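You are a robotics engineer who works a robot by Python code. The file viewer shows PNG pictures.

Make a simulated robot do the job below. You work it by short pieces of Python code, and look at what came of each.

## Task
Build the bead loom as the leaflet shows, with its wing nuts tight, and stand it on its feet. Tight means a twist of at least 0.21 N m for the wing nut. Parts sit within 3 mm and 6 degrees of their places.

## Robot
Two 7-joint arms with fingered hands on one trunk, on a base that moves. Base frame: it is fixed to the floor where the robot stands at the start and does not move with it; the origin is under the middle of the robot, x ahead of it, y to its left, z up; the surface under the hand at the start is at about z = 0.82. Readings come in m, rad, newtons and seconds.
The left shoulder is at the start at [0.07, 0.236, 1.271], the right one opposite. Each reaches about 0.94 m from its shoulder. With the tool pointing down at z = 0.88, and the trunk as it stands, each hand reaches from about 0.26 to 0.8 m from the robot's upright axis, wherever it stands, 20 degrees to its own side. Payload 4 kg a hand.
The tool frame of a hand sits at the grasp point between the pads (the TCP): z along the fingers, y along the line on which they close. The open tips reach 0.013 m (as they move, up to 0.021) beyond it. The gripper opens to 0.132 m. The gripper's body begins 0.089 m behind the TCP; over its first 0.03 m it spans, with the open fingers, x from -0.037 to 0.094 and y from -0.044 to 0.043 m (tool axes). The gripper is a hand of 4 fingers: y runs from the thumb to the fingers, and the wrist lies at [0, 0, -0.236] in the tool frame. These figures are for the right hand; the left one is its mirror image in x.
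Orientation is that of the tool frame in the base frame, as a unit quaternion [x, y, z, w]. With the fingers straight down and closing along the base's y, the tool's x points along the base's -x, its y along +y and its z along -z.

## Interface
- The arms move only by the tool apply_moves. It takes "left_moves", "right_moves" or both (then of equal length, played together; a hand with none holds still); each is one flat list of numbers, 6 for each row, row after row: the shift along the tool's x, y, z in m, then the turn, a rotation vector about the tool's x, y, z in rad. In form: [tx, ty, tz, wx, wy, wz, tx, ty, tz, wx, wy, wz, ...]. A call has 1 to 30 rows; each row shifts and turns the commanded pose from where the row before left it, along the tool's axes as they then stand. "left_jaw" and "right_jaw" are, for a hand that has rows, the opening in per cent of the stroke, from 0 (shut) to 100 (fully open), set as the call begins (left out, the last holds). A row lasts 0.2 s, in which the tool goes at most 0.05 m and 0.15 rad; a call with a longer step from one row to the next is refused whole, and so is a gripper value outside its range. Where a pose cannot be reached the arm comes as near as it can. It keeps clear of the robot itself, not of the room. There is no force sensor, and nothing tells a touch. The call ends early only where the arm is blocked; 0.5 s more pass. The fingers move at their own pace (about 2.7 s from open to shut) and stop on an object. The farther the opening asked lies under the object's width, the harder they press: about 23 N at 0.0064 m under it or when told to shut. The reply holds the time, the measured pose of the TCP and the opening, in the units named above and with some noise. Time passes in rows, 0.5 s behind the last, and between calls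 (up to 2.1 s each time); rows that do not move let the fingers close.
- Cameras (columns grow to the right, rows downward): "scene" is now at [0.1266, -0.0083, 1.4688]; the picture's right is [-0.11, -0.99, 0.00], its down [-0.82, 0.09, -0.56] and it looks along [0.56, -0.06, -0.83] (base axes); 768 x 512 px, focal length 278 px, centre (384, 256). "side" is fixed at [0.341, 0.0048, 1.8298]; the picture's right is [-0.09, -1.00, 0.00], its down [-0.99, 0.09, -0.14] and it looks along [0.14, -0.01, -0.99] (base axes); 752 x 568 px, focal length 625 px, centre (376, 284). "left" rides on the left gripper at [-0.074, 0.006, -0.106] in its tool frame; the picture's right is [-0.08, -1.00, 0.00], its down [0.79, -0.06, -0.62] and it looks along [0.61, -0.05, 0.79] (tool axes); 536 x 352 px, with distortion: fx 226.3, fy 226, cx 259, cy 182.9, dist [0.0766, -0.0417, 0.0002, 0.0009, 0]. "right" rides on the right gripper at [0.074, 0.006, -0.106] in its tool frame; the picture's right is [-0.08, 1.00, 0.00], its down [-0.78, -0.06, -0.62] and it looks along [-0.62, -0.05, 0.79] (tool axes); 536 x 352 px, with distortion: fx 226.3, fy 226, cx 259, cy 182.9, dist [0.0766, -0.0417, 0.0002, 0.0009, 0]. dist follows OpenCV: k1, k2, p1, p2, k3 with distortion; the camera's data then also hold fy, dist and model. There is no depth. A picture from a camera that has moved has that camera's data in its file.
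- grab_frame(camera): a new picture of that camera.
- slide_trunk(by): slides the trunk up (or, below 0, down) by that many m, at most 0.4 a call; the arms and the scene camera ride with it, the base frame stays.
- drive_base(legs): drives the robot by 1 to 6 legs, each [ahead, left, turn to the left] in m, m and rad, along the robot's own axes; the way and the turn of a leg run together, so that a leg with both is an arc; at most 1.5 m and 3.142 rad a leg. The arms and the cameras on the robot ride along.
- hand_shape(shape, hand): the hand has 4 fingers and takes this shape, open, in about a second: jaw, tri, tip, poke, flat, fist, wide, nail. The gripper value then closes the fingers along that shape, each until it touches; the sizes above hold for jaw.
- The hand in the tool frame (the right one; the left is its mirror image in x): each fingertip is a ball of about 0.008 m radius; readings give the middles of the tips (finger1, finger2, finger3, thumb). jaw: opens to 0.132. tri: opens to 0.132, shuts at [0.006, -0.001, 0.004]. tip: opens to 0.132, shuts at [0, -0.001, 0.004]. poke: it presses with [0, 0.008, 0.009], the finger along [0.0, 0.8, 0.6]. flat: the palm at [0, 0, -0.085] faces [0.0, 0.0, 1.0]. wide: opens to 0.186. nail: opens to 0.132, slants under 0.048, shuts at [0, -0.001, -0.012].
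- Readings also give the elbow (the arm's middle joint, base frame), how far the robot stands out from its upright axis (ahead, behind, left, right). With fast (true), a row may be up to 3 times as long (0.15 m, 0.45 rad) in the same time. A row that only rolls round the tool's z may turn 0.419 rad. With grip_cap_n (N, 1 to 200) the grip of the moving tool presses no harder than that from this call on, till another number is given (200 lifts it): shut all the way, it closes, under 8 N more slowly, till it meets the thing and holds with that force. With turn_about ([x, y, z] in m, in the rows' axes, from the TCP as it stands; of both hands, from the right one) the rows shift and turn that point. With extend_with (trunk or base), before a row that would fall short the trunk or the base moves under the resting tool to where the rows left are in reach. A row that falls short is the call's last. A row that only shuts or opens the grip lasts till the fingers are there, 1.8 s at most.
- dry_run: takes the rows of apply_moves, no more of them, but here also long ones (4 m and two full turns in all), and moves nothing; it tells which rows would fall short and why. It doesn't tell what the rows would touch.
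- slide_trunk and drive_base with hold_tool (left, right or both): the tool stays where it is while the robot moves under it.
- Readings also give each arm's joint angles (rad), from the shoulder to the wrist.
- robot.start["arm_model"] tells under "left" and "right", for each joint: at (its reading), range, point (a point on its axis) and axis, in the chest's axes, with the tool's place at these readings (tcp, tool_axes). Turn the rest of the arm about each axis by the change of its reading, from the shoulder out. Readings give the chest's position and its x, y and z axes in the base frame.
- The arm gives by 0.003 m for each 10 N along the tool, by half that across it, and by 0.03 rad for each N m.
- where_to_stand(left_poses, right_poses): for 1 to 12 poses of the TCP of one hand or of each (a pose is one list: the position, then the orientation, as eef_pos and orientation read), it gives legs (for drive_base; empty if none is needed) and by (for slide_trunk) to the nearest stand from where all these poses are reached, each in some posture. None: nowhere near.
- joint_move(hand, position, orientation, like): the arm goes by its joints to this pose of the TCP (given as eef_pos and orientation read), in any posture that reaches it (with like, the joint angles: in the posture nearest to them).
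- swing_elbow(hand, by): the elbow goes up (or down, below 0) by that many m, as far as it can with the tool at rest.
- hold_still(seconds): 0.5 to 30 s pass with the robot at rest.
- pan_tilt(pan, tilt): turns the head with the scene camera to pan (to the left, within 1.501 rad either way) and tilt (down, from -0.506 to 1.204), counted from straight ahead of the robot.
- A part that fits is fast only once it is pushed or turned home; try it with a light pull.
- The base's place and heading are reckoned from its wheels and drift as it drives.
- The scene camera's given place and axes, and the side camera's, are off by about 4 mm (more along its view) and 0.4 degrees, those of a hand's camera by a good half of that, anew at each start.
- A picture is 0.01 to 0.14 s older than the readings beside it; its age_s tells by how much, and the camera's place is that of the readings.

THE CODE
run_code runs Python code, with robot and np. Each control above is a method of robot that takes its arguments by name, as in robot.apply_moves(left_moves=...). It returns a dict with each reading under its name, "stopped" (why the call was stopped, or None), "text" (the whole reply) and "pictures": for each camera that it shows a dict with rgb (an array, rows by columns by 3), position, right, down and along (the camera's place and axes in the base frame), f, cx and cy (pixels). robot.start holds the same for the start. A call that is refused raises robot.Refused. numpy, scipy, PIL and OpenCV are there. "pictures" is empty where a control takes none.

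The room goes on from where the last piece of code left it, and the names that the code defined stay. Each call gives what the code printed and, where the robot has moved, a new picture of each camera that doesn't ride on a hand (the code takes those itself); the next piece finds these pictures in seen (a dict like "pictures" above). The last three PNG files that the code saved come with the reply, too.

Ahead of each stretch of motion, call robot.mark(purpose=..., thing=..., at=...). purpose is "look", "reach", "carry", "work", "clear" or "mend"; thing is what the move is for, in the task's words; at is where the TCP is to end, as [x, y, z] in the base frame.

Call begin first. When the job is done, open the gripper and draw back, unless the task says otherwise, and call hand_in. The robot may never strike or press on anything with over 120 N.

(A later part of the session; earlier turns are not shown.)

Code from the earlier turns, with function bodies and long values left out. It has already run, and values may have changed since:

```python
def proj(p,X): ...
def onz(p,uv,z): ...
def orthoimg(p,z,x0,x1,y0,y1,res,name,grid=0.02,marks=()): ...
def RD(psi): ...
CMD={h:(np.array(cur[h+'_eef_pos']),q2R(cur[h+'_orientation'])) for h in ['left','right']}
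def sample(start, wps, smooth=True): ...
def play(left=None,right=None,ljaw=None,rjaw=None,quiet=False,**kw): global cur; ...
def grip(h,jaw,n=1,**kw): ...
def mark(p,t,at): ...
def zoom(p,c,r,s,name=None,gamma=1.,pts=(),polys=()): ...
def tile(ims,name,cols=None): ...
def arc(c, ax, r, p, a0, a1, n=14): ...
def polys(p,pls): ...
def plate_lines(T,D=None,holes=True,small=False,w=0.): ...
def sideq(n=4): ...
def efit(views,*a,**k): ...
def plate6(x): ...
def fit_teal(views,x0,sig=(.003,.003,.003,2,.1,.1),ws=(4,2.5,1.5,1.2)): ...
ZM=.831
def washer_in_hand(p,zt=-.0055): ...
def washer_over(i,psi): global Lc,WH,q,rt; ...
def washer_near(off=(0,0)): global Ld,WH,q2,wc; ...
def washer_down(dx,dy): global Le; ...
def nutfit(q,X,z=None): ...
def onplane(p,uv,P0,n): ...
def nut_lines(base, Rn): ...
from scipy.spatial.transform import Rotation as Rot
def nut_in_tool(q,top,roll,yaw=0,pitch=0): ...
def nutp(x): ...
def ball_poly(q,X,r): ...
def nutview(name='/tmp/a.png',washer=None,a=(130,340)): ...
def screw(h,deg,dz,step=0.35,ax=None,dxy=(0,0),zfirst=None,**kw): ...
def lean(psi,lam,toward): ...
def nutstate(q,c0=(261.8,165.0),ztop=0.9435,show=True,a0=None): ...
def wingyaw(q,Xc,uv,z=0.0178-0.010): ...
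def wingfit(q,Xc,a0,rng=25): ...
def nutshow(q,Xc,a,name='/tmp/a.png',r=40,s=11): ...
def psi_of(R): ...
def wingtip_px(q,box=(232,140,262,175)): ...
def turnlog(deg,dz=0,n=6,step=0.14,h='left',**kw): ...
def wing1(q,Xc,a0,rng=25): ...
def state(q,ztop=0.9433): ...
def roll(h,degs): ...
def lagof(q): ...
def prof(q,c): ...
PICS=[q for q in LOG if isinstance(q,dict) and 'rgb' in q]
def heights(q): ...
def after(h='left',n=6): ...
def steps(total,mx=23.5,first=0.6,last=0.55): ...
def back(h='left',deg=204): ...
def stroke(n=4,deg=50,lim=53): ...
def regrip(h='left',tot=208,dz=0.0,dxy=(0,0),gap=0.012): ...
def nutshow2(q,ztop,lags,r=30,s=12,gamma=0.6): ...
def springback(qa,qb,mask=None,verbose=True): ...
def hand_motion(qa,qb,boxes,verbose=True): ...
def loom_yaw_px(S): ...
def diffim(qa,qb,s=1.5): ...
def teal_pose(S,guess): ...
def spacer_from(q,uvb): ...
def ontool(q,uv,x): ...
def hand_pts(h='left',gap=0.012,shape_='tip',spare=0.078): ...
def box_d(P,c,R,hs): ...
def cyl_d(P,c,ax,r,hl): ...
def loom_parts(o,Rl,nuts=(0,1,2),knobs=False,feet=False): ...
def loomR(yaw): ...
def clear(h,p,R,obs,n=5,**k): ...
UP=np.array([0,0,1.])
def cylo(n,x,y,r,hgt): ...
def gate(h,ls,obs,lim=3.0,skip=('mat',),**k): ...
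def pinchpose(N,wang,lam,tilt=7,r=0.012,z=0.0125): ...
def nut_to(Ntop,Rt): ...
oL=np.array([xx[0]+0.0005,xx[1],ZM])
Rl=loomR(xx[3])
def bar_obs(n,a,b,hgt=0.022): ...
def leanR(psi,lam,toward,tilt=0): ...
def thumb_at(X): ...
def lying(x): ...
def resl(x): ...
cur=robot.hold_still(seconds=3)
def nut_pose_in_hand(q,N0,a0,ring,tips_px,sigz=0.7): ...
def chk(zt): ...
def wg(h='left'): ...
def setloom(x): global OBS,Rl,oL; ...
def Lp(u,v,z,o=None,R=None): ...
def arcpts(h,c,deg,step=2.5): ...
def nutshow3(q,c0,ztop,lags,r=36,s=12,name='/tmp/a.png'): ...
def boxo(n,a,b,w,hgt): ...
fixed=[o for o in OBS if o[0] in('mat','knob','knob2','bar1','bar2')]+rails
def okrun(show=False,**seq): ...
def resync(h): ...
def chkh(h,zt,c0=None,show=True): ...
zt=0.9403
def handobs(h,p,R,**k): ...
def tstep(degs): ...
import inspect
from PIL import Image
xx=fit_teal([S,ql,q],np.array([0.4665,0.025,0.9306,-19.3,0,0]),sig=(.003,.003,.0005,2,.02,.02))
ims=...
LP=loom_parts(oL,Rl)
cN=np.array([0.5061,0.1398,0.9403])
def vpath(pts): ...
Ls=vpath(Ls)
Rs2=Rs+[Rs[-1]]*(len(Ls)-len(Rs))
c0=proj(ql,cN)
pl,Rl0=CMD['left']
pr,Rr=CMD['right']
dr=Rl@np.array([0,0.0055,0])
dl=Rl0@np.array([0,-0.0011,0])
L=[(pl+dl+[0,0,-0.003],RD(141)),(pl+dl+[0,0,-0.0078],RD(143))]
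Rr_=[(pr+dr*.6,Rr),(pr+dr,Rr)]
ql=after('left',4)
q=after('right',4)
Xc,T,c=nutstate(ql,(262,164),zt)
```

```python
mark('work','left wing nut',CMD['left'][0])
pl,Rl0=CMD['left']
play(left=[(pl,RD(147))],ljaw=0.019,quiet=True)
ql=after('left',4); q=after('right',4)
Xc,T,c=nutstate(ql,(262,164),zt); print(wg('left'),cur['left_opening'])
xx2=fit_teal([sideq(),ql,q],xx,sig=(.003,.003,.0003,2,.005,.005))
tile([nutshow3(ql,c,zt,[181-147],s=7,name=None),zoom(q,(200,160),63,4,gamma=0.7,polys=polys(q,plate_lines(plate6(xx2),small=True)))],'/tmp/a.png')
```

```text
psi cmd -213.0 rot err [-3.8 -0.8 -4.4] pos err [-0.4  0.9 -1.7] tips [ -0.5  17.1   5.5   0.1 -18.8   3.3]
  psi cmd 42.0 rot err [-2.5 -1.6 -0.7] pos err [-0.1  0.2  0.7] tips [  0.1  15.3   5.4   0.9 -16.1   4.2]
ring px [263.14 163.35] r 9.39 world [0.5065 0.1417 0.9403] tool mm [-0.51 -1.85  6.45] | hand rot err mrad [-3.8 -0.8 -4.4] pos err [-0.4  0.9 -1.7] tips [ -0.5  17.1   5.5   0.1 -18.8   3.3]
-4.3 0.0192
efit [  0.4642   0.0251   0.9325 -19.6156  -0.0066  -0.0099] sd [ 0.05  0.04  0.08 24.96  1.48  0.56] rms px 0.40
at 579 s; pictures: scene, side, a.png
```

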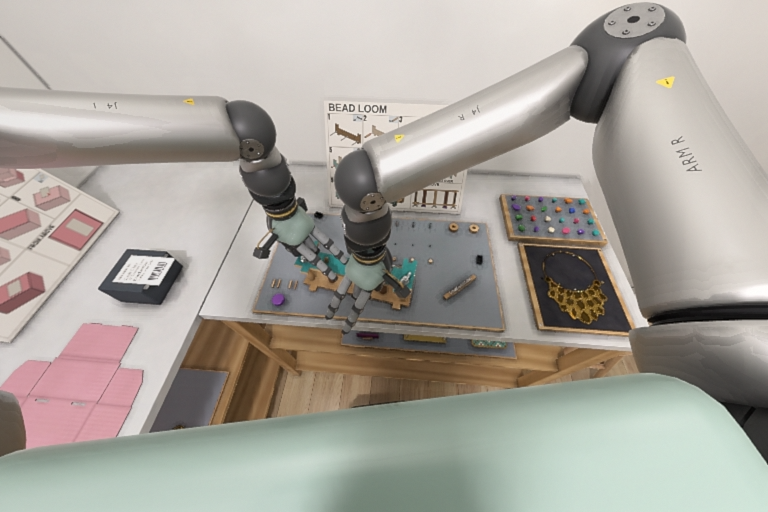

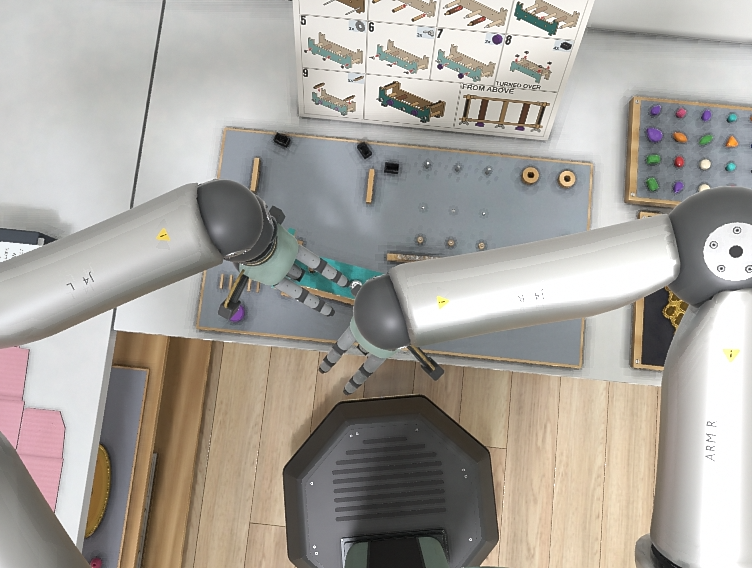

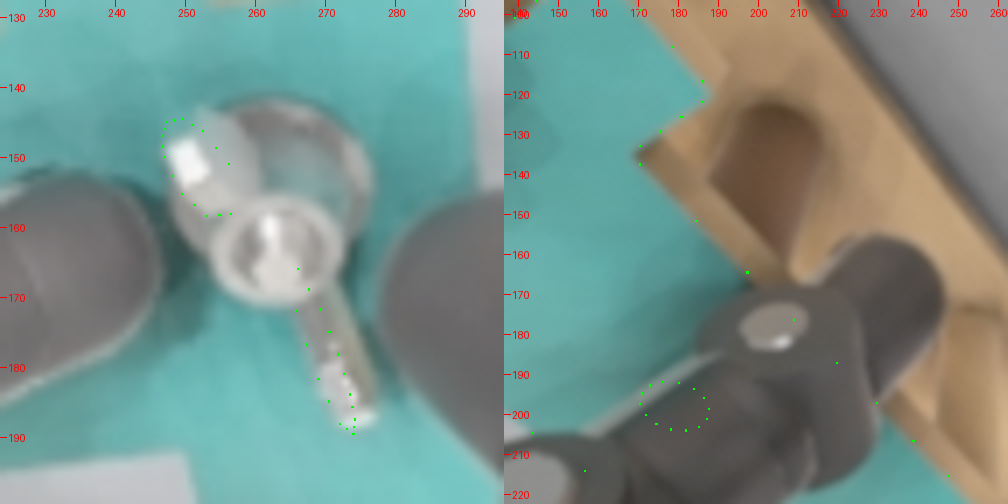

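```python
pl,Rl0=CMD['left']; pr,Rr=CMD['right']
dr=Rl@np.array([0,0.0018,0]); dl=Rl0@np.array([-0.0005,-0.0005,0])+[0,0,0.0005]
L=[(pl+dl,RD(152))]; Rr_=[(pr+dr,Rr)]
assert okrun(False,left=L,right=Rr_)
play(left=L,right=Rr_,quiet=True)
grip('left',0.0138,quiet=True)
ql=after('left',4); q=after('right',4)
Xc,T,c=nutstate(ql,(262,164),zt); print(wg('left'),cur['left_opening'])
xx3=fit_teal([sideq(),ql,q],xx2,sig=(.003,.003,.0003,2,.005,.005))
tile([nutshow3(ql,c,zt,[181-152],s=7,name=None),zoom(q,(200,160),63,4,gamma=0.7,polys=polys(q,plate_lines(plate6(xx2),small=True)))],'/tmp/a.png')
```

```text
psi cmd -208.0 rot err [ 5.2 -1.3 -1.8] pos err [-0.1  1.9 -1.3] tips [  0.   12.9   4.    0.  -16.3   3.4]
  psi cmd 42.0 rot err [-2.4 -0.7 -1.9] pos err [-1.5  0.   0.3] tips [  0.1  15.3   5.4  -0.1 -14.9   3.1]
ring px [261.47 163.12] r 9.39 world [0.5065 0.1424 0.9403] tool mm [ 0.01 -0.94  7.4 ] | hand rot err mrad [ 5.2 -1.3 -1.8] pos err [-0.1  1.9 -1.3] tips [  0.   12.9   4.    0.  -16.3   3.4]
-2.2 0.0133
efit [  0.4641   0.025    0.9321 -19.6724   0.0002  -0.0082] sd [ 0.05  0.04  0.08 25.62  1.45  0.52] rms px 0.37
at 581 s; pictures: scene, side, a.png
```

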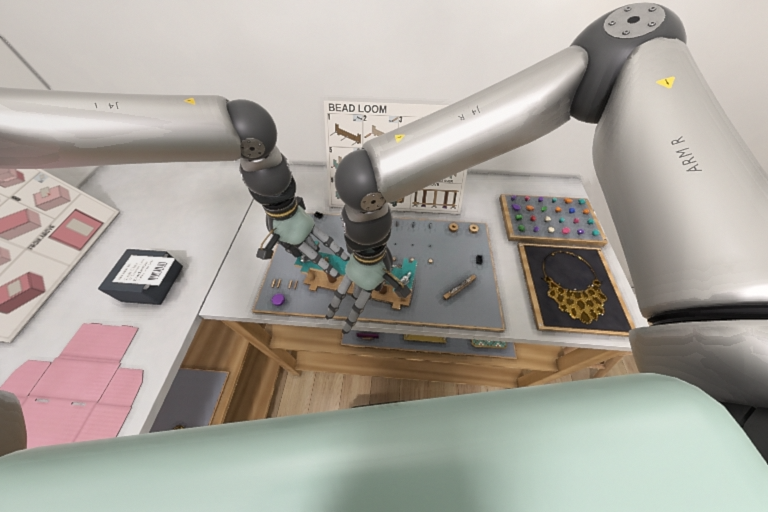

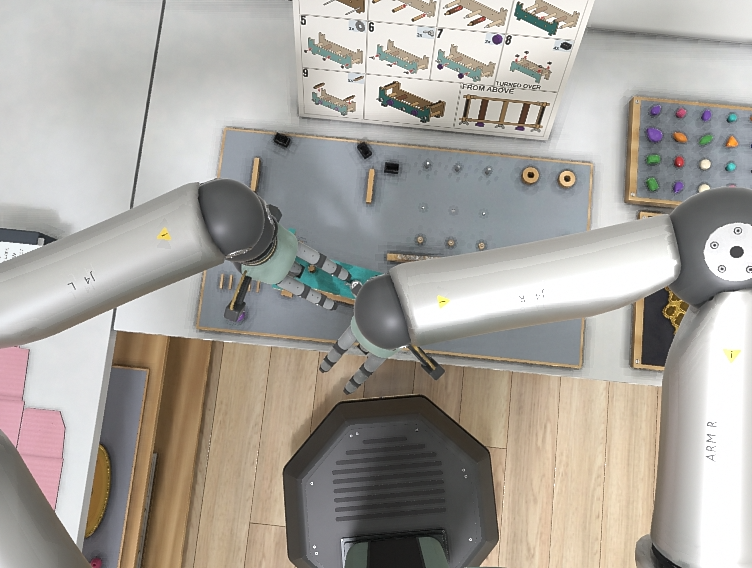

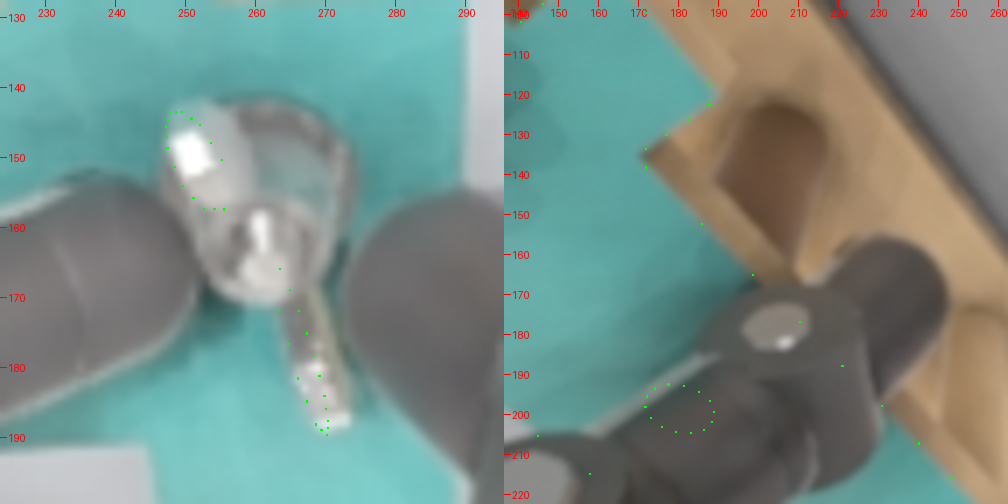

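```python
def lstep(degs):
    rs=roll('left',degs); assert okrun(False,left=rs)
    play(left=rs,quiet=True); q=after('left',4); Xc,T,c=nutstate(q,(262,164),zt,show=False); ps=psi_of(q['tool'][1])%360
    a=wing1(q,Xc,ps+56,20); ims.append(nutshow3(q,c,zt,[56,66],s=7,name=None))
    ye=Rot.from_matrix(q['tool'][1]@q['cmd'][1].T).as_rotvec()[2]*1e3
    print('  nut',Xc,'tool',(T*1e3).round(1),'psi',round(ps,1),'wing',round(a,1),'lag',round(a-ps,1),'gauge',wg('left'),round(ye,1),'Rthumb',cur['right_fingertips'][3]); return q,ye,T,a-ps
ims=[]
ql,ye,T,lag=lstep([-20,-12,-8])
q=after('right',3); ims.append(zoom(q,(200,160),63,4,gamma=0.7,polys=polys(q,plate_lines(plate6(xx2),small=True)))); tile(ims,'/tmp/a.png')
```

```text
psi cmd -248.0 rot err [3.2 0.8 3.3] pos err [-0.4  1.2 -1.5] tips [  0.   14.8   5.6   0.5 -16.8   3.7]
  nut [0.5073 0.1411 0.9403] tool [ 0.3 -1.5  7.2] psi 112.2 wing 165.2 lag 53.0 gauge 3.1 3.3 Rthumb [-0.0001, -0.0149, 0.0031]
  psi cmd 42.0 rot err [-2.7 -0.4 -1.7] pos err [-1.4 -0.2  0.7] tips [  0.1  15.3   5.4  -0.1 -14.9   3.1]
at 582 s; pictures: scene, side, a.png
```

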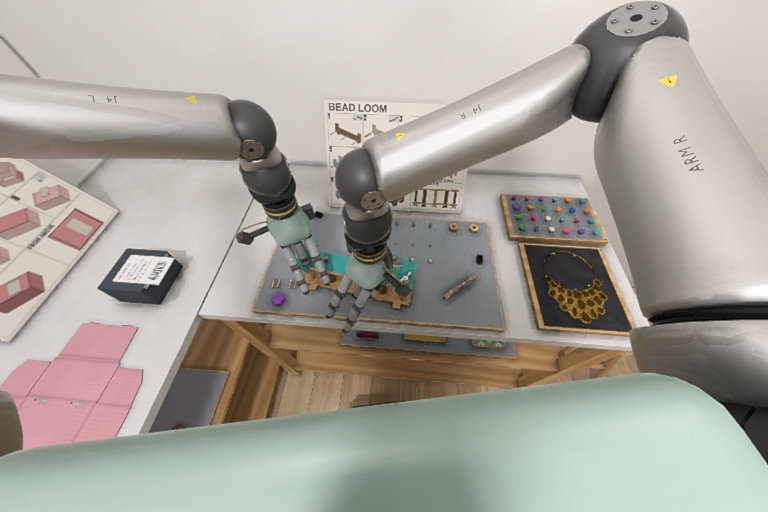

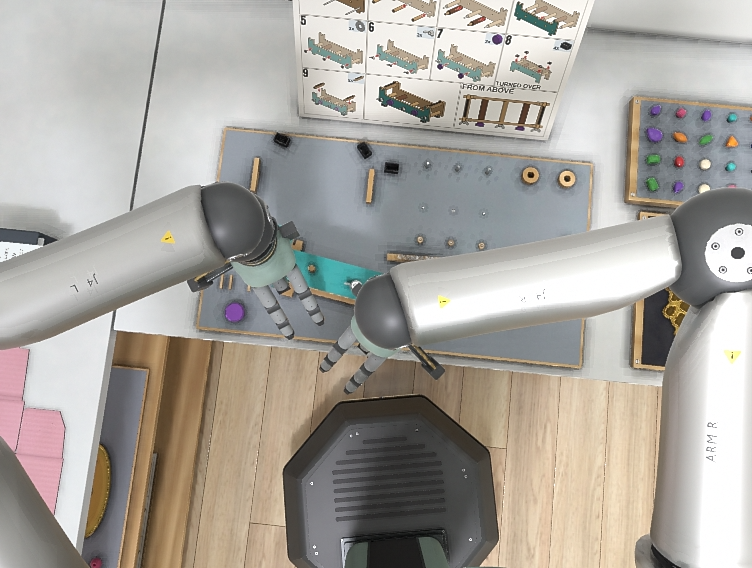

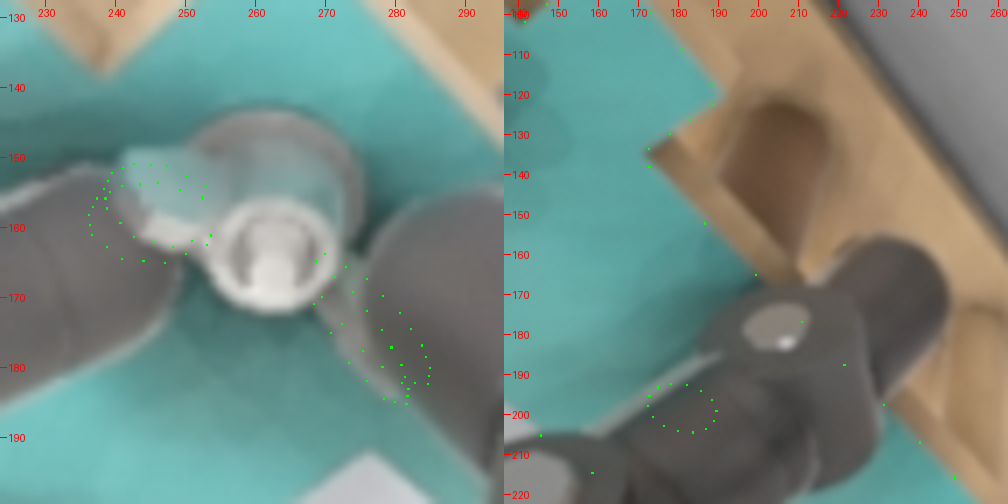

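```python
ims=[]
for d in ([-14],[-12]):
    ql,ye,T,lag=lstep(d)
    if lag>60 or np.hypot(T[0]-.0002,T[1]+.0014)>0.0015: break
q=after('right',3); ims.append(zoom(q,(200,160),63,4,gamma=0.7,polys=polys(q,plate_lines(plate6(xx2),small=True)))); tile(ims,'/tmp/a.png')
```

```text
psi cmd -262.0 rot err [3.9 0.9 1.5] pos err [-0.3  1.4 -1.2] tips [  0.   14.8   5.6   0.5 -16.8   3.7]
  nut [0.5076 0.1412 0.9403] tool [ 0.1 -1.9  7.5] psi 98.1 wing 152.1 lag 54.0 gauge 3.3 1.5 Rthumb [-0.0001, -0.0149, 0.0031]
  psi cmd 86.0 rot err [0.6 1.  0.3] pos err [-0.3  1.4 -1. ] tips [  0.   14.8   5.6   0.5 -16.8   3.7]
  nut [0.5077 0.1408 0.9403] tool [ 0.1 -1.9  7.7] psi 86.0 wing 141.5 lag 55.5 gauge -2.3 0.3 Rthumb [-0.0001, -0.0149, 0.0031]
  psi cmd 42.0 rot err [-2.1 -2.4 -3.4] pos err [-0.3  0.   0.9] tips [  0.1  15.3   5.4  -0.1 -14.9   3.1]
at 583 s; pictures: scene, side, a.png
```

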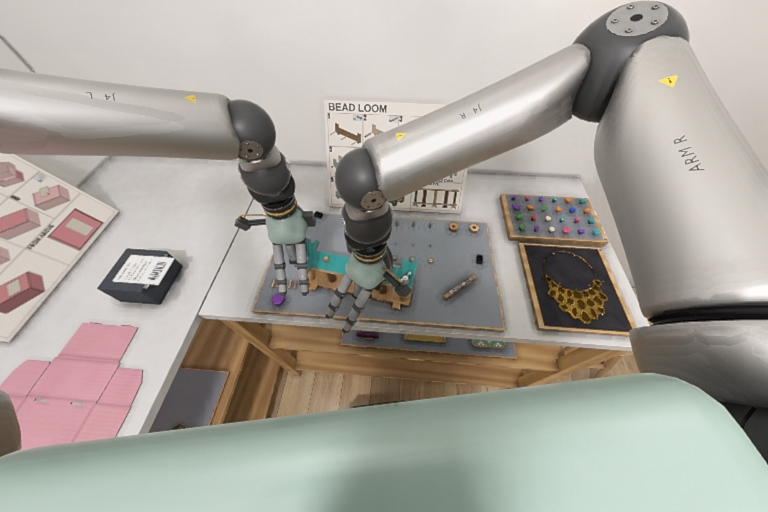

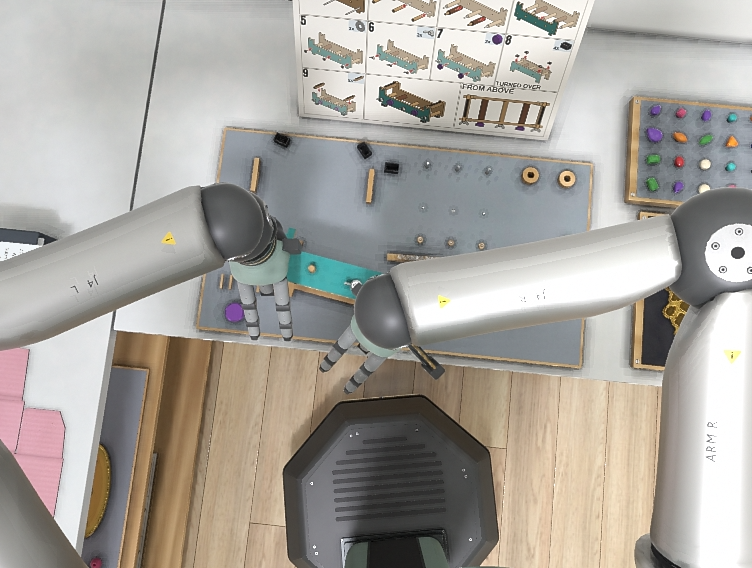

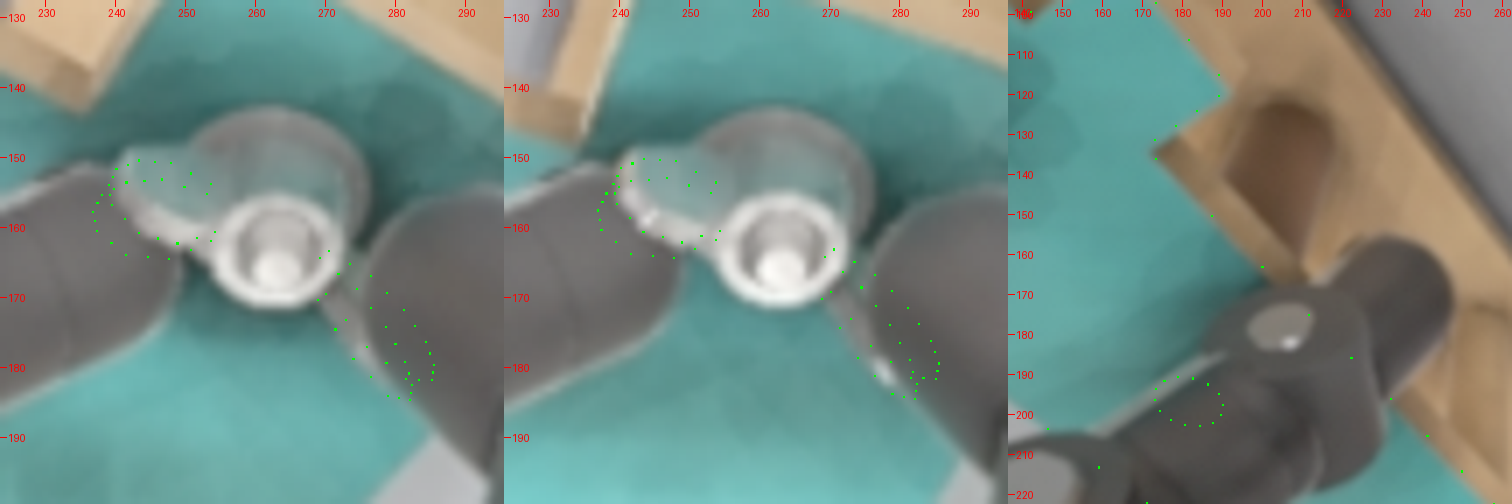

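```python
ims=[]
for d in ([-10],[-8],[-7]):
    ql,ye,T,lag=lstep(d)
    if lag>58.5 or ye>9 or np.hypot(T[0]-.0002,T[1]+.0017)>0.0013: break
q=after('right',3); ims.append(zoom(q,(200,160),63,4,gamma=0.7,polys=polys(q,plate_lines(plate6(xx2),small=True)))); tile(ims,'/tmp/a.png',2)
```

```text
psi cmd 76.0 rot err [-2.2  2.5  3.3] pos err [ 0.3  1.3 -1.6] tips [  0.   14.8   5.6   0.5 -16.8   3.7]
  nut [0.5078 0.1406 0.9403] tool [ 0.  -1.5  7.1] psi 76.2 wing 131.2 lag 55.0 gauge 3.4 3.3 Rthumb [-0.0001, -0.0149, 0.0031]
  psi cmd 68.0 rot err [-2.7  5.7 11.5] pos err [ 0.3  1.5 -1.5] tips [  0.   14.8   5.6   0.5 -16.8   3.7]
  nut [0.5081 0.1407 0.9403] tool [-0.3 -1.8  7.2] psi 68.7 wing 127.2 lag 58.5 gauge 11.4 11.5 Rthumb [-0.0001, -0.0149, 0.0031]
  psi cmd 42.0 rot err [-1.9 -2.4 -3.3] pos err [-0.2  0.2  0.9] tips [  0.1  15.3   5.4  -0.1 -14.9   3.1]
at 585 s; pictures: scene, side, a.png
```

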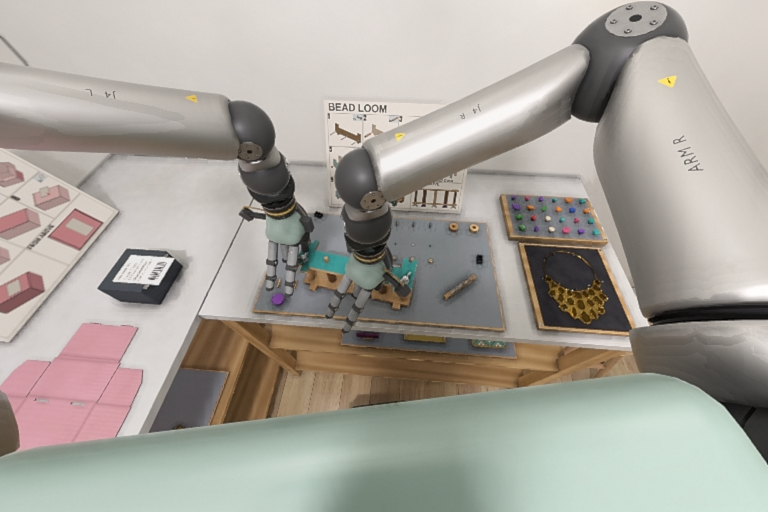

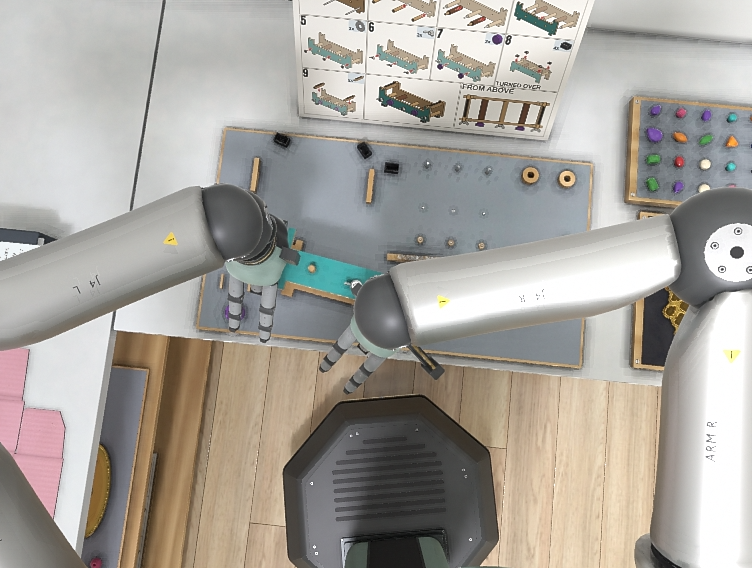

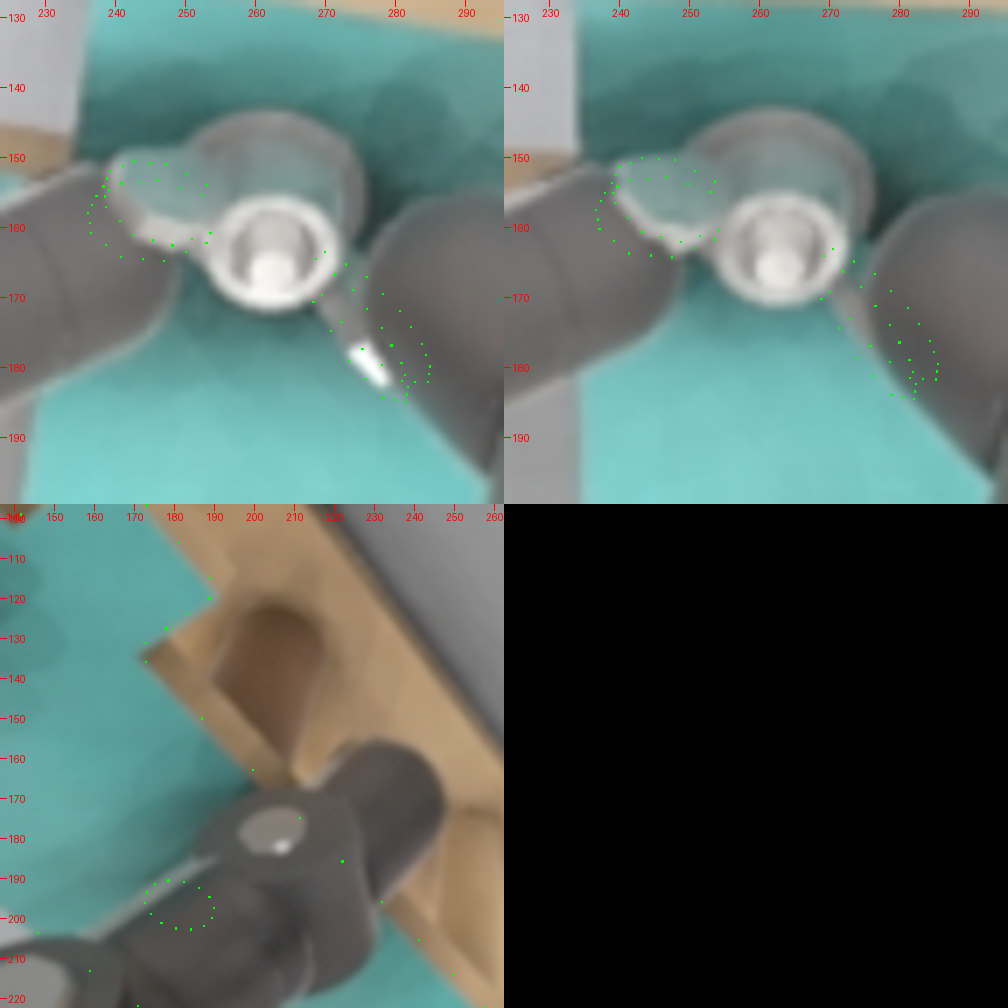

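```python
S=sideq()
print([o[0] for o in fixed])
old=[p for p in PICS[-60:]]
orthoimg(S,0.835,0.30,0.80,-0.40,0.32,0.0005,'/tmp/a.png',grid=0.05)
```

```text
['mat', 'knob', 'knob2', 'bar1', 'bar2', 'rail1', 'rail2', 'rail3', 'rail4']
at 585 s; pictures: a.png
```

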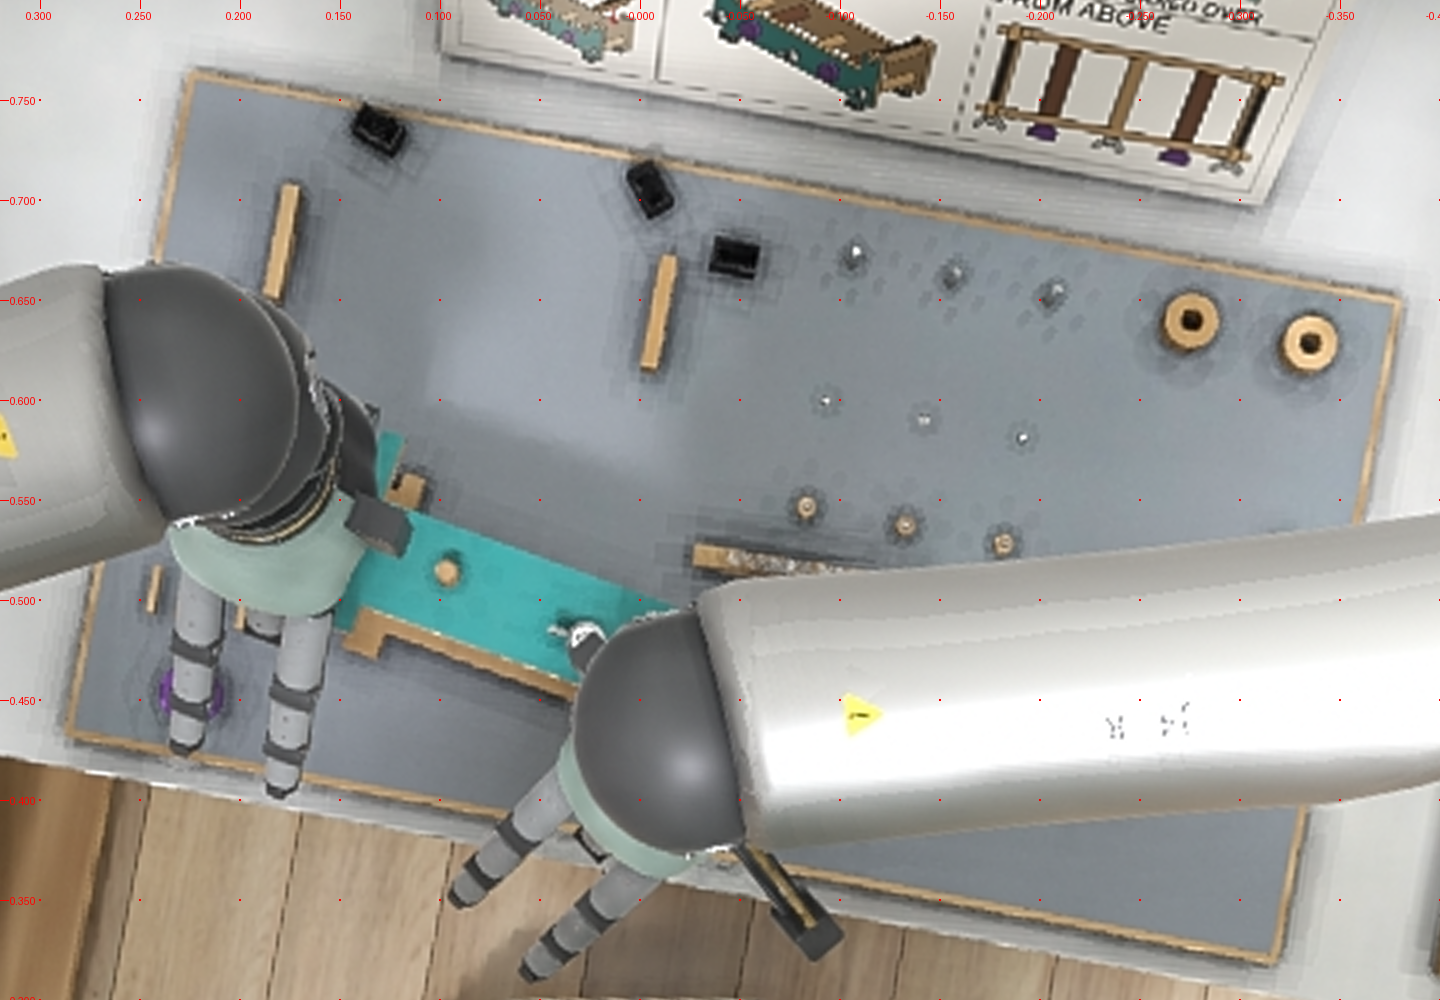

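```python
xx=np.array([0.4643,0.0250,0.9306,-19.65,0,0]); setloom(xx); LP=loom_parts(oL,Rl)
pl,Rl0=CMD['left']; pr,Rr=CMD['right']
k1=np.array([0.450,0.225,0.8405])
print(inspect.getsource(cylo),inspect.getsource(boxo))
def mk(start,wps): return sample(start,wps,True)
L=[(pl+[0,0,0.0005],RD(76)),(pl+[0,0,0.008],RD(80))]
L+=mk(L[-1],[(pl+[0,0,0.024],RD(80),.016),(np.array([0.472,0.195,0.968]),RD(80),.035),(k1+[0,0,0.085],RD(80),.04),(k1+[0,0,0.030],RD(80),.03)])
bk=Rl@np.array([0,-0.006,0])
f4=np.array([0.53,-0.322,0.8405])
Rs=[(pr+bk*.6,Rr),(pr+bk*1.5+[0,0,0.012],Rr)]
Rs+=mk(Rs[-1],[(pr+bk*2+[0,-0.01,0.05],RD(38),.04),(np.array([0.44,-0.17,0.985]),RD(20),.045),(f4+[-0.005,0.005,0.10],RD(3),.045),(f4+[0,0,0.035],RD(0),.035)])
print(len(L),len(Rs))
print([clear('left',p,R,LP+fixed[1:],1,gap=0.044,spare=0.1)[0][:2] for p,R in L])
print([clear('right',p,R,LP+fixed[1:],1,gap=0.026,spare=0.1)[0][:2] for p,R in Rs])
print(clear('left',k1,RD(80),LP+fixed[2:],3,gap=0.042,spare=0.1))
n=max(len(L),len(Rs)); L2=L+[L[-1]]*(n-len(L)); R2=Rs+[Rs[-1]]*(n-len(Rs))
print(okrun(True,left=L2,right=R2))
```

```text
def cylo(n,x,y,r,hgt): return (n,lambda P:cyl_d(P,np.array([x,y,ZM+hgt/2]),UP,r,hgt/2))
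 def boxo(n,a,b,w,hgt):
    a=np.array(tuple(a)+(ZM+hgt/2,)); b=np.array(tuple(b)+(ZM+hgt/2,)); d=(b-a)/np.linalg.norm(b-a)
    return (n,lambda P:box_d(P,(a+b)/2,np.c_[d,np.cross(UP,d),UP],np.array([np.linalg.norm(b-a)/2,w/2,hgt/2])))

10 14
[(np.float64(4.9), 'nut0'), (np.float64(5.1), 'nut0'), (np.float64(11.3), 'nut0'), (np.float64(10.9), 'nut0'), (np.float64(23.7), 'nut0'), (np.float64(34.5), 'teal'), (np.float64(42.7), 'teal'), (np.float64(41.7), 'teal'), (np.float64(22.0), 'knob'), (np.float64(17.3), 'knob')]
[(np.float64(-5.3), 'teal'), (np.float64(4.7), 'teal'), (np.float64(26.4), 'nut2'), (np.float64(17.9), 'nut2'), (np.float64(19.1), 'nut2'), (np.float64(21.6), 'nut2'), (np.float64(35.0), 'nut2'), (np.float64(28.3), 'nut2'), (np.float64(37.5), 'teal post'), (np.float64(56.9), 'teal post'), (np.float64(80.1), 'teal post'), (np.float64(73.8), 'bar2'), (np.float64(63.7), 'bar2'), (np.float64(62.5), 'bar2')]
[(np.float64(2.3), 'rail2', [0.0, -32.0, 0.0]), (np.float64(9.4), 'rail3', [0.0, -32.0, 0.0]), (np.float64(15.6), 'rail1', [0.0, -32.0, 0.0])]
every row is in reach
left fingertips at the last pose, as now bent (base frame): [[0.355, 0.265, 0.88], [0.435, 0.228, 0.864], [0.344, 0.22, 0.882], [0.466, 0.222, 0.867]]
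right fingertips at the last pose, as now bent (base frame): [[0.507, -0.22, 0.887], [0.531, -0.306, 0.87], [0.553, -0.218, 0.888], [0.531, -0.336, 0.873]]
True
at 585 s; pictures: scene, side
```

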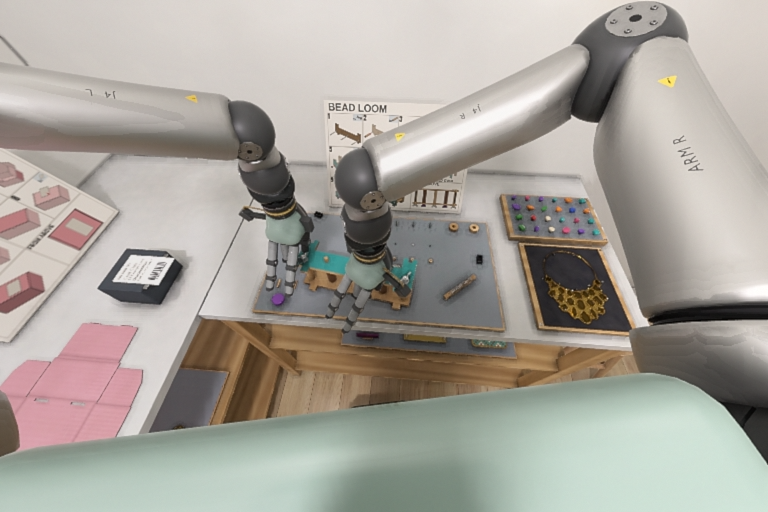

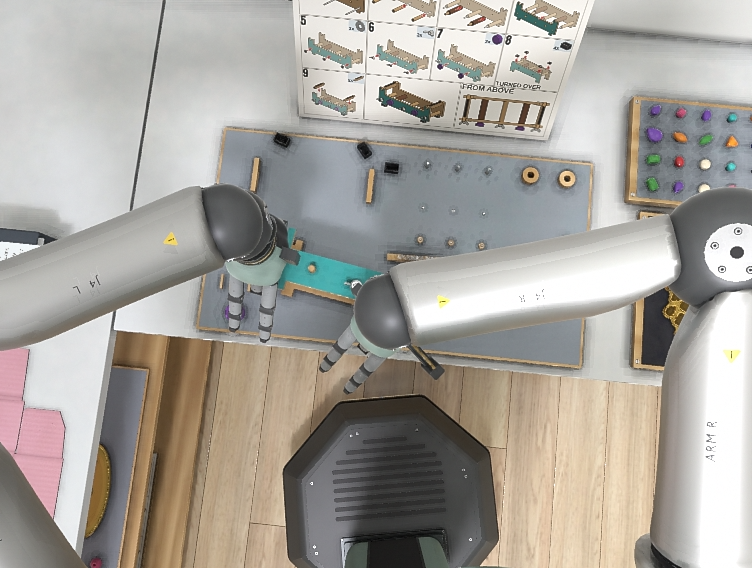

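```python
L=[(pl+[0,0,0.0005],RD(76)),(pl+[0,0,0.008],RD(79))]
L+=mk(L[-1],[(pl+[0,0,0.024],RD(78),.016),(np.array([0.472,0.195,0.968]),RD(74),.035),(k1+[0,0,0.085],RD(70),.04),(k1+[0,0,0.028],RD(70),.03)])
c=[clear('right',p,R,LP+fixed[1:],1,gap=0.013,spare=0.1)[0][0] for p,R in Rs]; print(c[:3]); assert min(c)>0.5
c=[clear('left',p,R,LP+fixed[1:],1,gap=0.044,spare=0.1)[0][0] for p,R in L]; assert min(c)>3
n=max(len(L),len(Rs)); L2=L+[L[-1]]*(n-len(L)); R2=Rs+[Rs[-1]]*(n-len(Rs))
assert okrun(False,left=L2,right=R2)
mark('reach','knob',k1)
play(left=L2,right=R2,ljaw=0.044)
ql=after('left',5); q=after('right',6)
tile([zoom(ql,proj(ql,k1),63,6,gamma=0.8),zoom(q,proj(q,f4),42,9,gamma=0.5)],'/tmp/a.png')
```

```text
[np.float64(-0.8), np.float64(9.8), np.float64(30.6)]
Traceback (most recent call last):
  File "code273", line 3, in <module>
    c=[clear('right',p,R,LP+fixed[1:],1,gap=0.013,spare=0.1)[0][0] for p,R in Rs]; print(c[:3]); assert min(c)>0.5
                                                                                                        ^^^^^^^^^^
AssertionError
at 585 s; pictures: none, as the robot has not moved
```

```python
assert min(c[1:])>5
c=[clear('left',p,R,LP+fixed[1:],1,gap=0.044,spare=0.1)[0][0] for p,R in L]; assert min(c)>3
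n=max(len(L),len(Rs)); L2=L+[L[-1]]*(n-len(L)); R2=Rs+[Rs[-1]]*(n-len(Rs))
assert okrun(False,left=L2,right=R2)
mark('reach','knob',k1)
play(left=L2,right=R2,ljaw=0.044)
ql=after('left',5); q=after('right',6)
tile([zoom(ql,proj(ql,k1),63,6,gamma=0.8),zoom(q,proj(q,f4),42,9,gamma=0.5)],'/tmp/a.png')
```

```text
left t=588.4 pos [0.4504 0.2244 0.8678] err mm [ 0.4 -0.6 -0.7] rot mrad [3.3 2.3 0.9] open 0.0426 q [1.787, 0.745, -2.159, 2.026, -1.108, -0.047, -0.695]
right t=588.4 pos [ 0.5303 -0.3204  0.8751] err mm [ 0.3  1.6 -0.4] rot mrad [2. 4. 4.] open 0.0123 q [1.808, 0.827, -2.189, 1.698, -1.114, 0.105, 0.843]
  psi cmd 70.0 rot err [2.5 1.7 0.3] pos err [ 0.4  0.3 -1.1] tips [  1.2  29.8   5.9   0.2 -31.1   2.8]
  psi cmd 0.0 rot err [2.2 3.4 3.7] pos err [ 0.3  1.4 -0. ] tips [  0.1  15.3   5.4   0.1 -15.6   2.6]
at 588 s; pictures: scene, side, a.png
```

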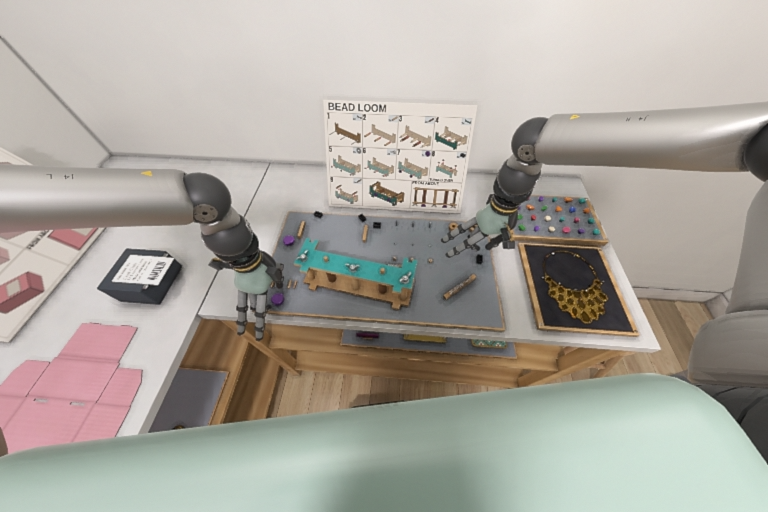

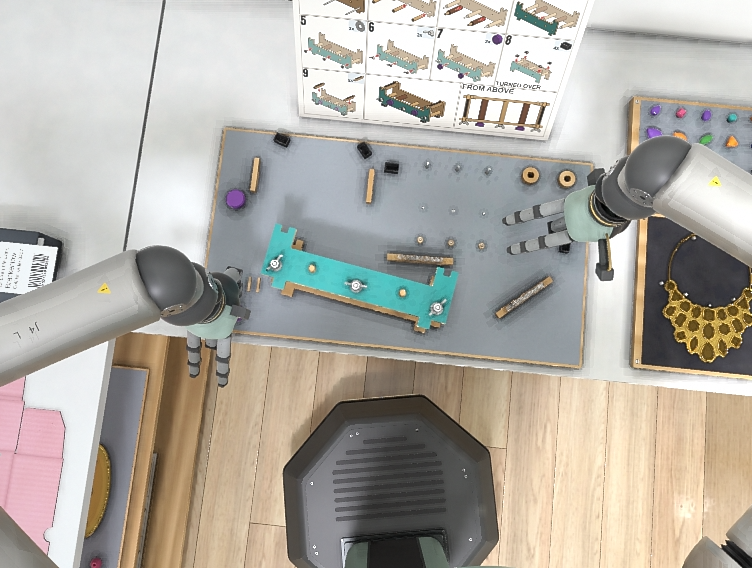

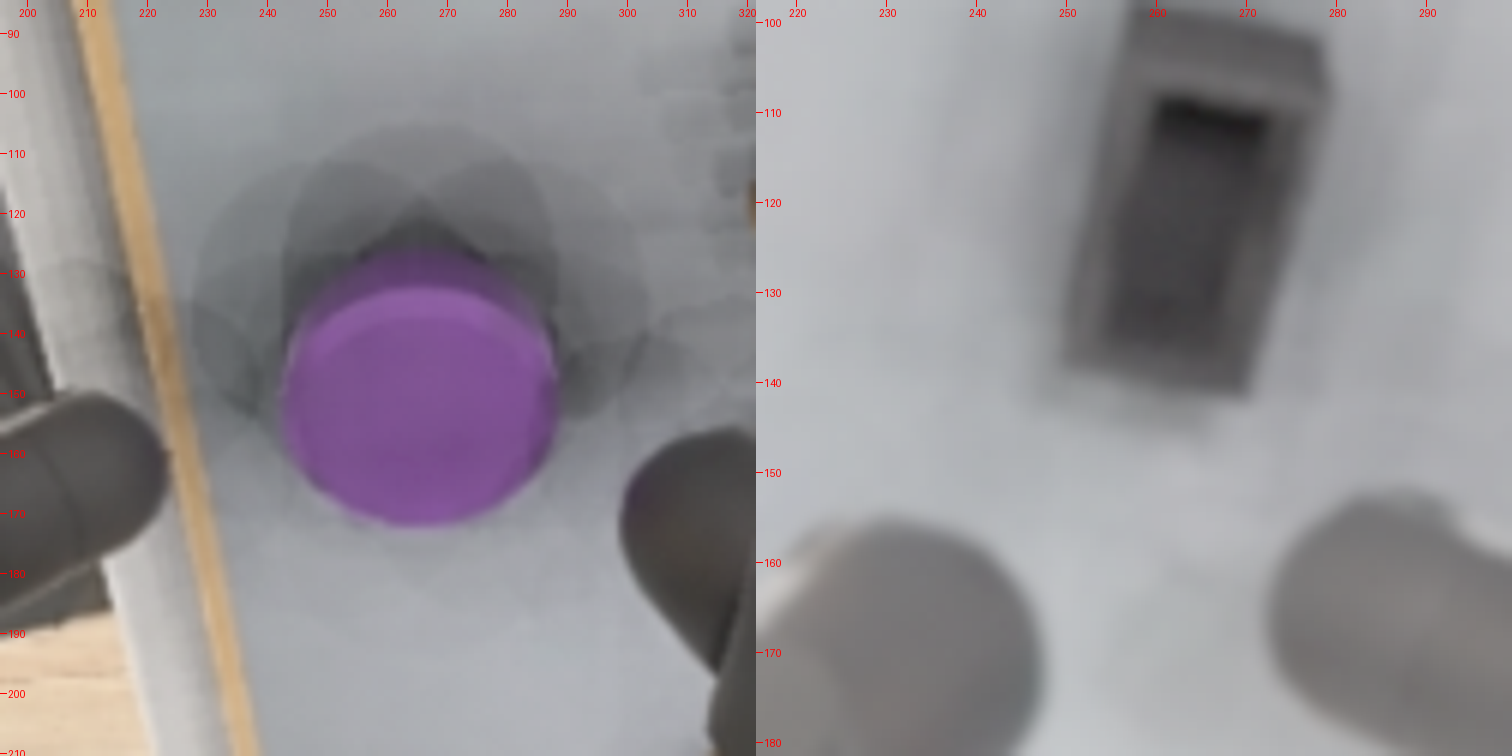

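```python
S=sideq(6)
a=q['rgb'].astype(float).mean(2)[88:152,238:292]; a=np.clip((a-a.min())/(np.percentile(a,45)-a.min()),0,1)
Image.fromarray((a*255).astype(np.uint8)).resize((54*14,64*14),Image.BICUBIC).save('/tmp/a.png')
```

```text
at 588 s; pictures: a.png
```

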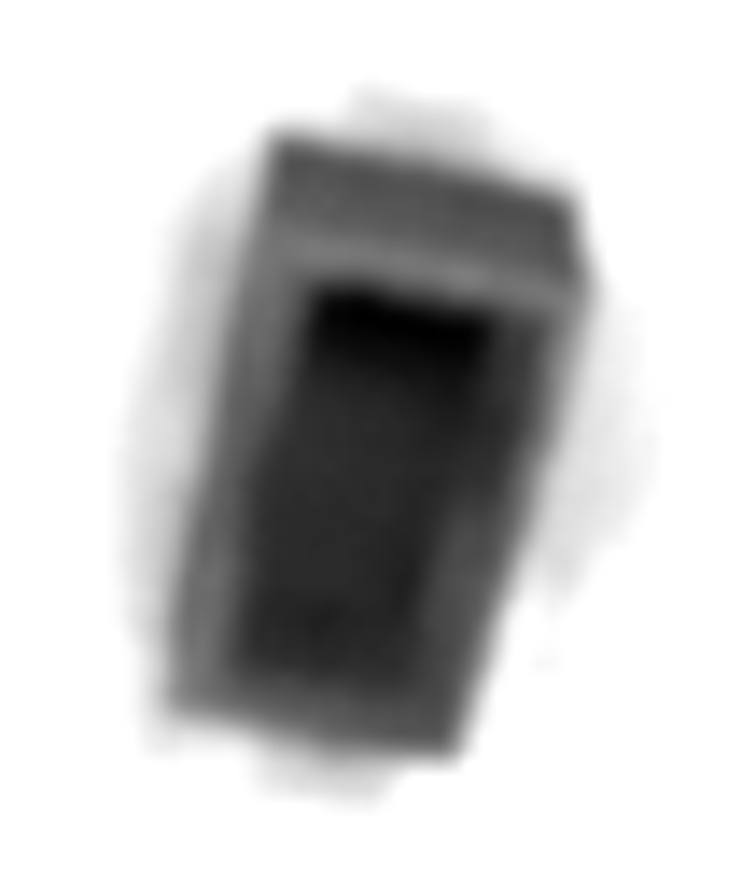

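```python
def seg(a,b,n=8,m=0.12): return np.array([a+(b-a)*s for s in np.linspace(m,1-m,n)])
def box_sil(c,R,hs,p,n=8):
    """silhouette edges of a box seen from camera p"""
    out=[]; e=R.T@(p['position']-c)
    for k in range(3):
        i,j=[a for a in range(3) if a!=k]
        for si in (1,-1):
            for sj in (1,-1):
                if (si*e[i]>hs[i])!=(sj*e[j]>hs[j]):
                    a=np.zeros(3); a[i]=si*hs[i]; a[j]=sj*hs[j]; b=a.copy(); a[k]=-hs[k]; b[k]=hs[k]; out.append(seg(c+R@a,c+R@b,n))
    return out
def Rzd(d): return Rot.from_euler('z',d,degrees=True).as_matrix()
def foot_model(x,p,x0=None,pocket=True):
    # x: cx,cy,yaw(deg),L,W,H,(l,w); silhouette topology from x0
    x0=x if x0 is None else x0
    R=Rzd(x[2]); c=np.array([x[0],x[1],ZM+x[5]/2]); hs=np.array(x[3:6])/2
    R0=Rzd(x0[2]); c0=np.array([x0[0],x0[1],ZM+x0[5]/2]); hs0=np.array(x0[3:6])/2; e=R0.T@(p['position']-c0); out=[]
    for k in range(3):
        i,j=[a for a in range(3) if a!=k]
        for si in (1,-1):
            for sj in (1,-1):
                if (si*e[i]>hs0[i])!=(sj*e[j]>hs0[j]):
                    a=np.zeros(3); a[i]=si*hs[i]; a[j]=sj*hs[j]; b=a.copy(); a[k]=-hs[k]; b[k]=hs[k]; out.append(seg(c+R@a,c+R@b,8 if k<2 else 3,0.15 if k<2 else .3))
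    return out
x0=np.array([0.515,-0.323,-4,0.024,0.014,0.011]); Xc=onz(q,(263.5,122.5),0.842); x0[:2]=Xc[:2]
xf=efit([q],lambda x,p,j:foot_model(x,p,x0),x0,[.003,.003,10,.003,.003,.003],ws=(4,2.5,1.5,1.2),minS=2)
print(xf[3:]*1e3)
for uv in [(259.6,108.2),(277.2,111.2),(254.2,135.5),(268.3,138.5),(257.7,104.4),(279.6,108.6)]: print(uv,(Rzd(xf[2]).T@(onz(q,uv,ZM+xf[5])-np.r_[xf[:2],ZM])*1e3).round(1))
def knob_model(x,p,j=0):
    c=np.array([x[0],x[1],ZM]); r,h1,r2,h2=x[2:6]
    return [arc(c,UP,r,p,-60,60,12),arc(c+UP*h1,UP,r,p,-60,60,12),arc(c+UP*h2,UP,r2,p,-60,60,12),arc(c+UP*h1,UP,r,p,85,120,5),arc(c+UP*h1,UP,r,p,-120,-85,5),arc(c+UP*h2,UP,r2,p,150,210,8)]
Xc=onz(ql,(265.5,152),0.843); xk0=np.array([Xc[0],Xc[1],0.0155,0.010,0.0135,0.013])
xk=efit([ql],knob_model,xk0,[.003,.003,.002,.004,.002,.004],ws=(3,2,1.2,1.2),minS=1.5); print(xk*1e3)
tile([zoom(ql,proj(ql,k1),42,9,gamma=0.8,polys=polys(ql,knob_model(xk,ql))),zoom(q,(264,120),42,9,gamma=0.6,polys=polys(q,foot_model(xf,q)))],'/tmp/a.png')
```

```text
efit [  0.5174  -0.3176 -17.0791   0.0246   0.0155   0.0122] sd [  0.29   0.06 485.62   0.52   0.14   1.03] rms px 0.15
[24.6232 15.5354 12.1745]
(259.6, 108.2) [-9.3 -4.7 12.2]
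(277.2, 111.2) [-9.9  6.4 12.2]
(254.2, 135.5) [ 9.2 -4.1 12.2]
(268.3, 138.5) [ 9.2  5.6 12.2]
(257.7, 104.4) [-11.3  -6.3  12.2]
(279.6, 108.6) [-11.8   7.4  12.2]
efit [0.4536 0.2228 0.015  0.0158 0.0148 0.0155] sd [0.09 0.29 0.1  0.51 0.09 0.52] rms px 0.31
[453.5591 222.815   14.9838  15.823   14.8269  15.4654]
at 588 s; pictures: a.png
```

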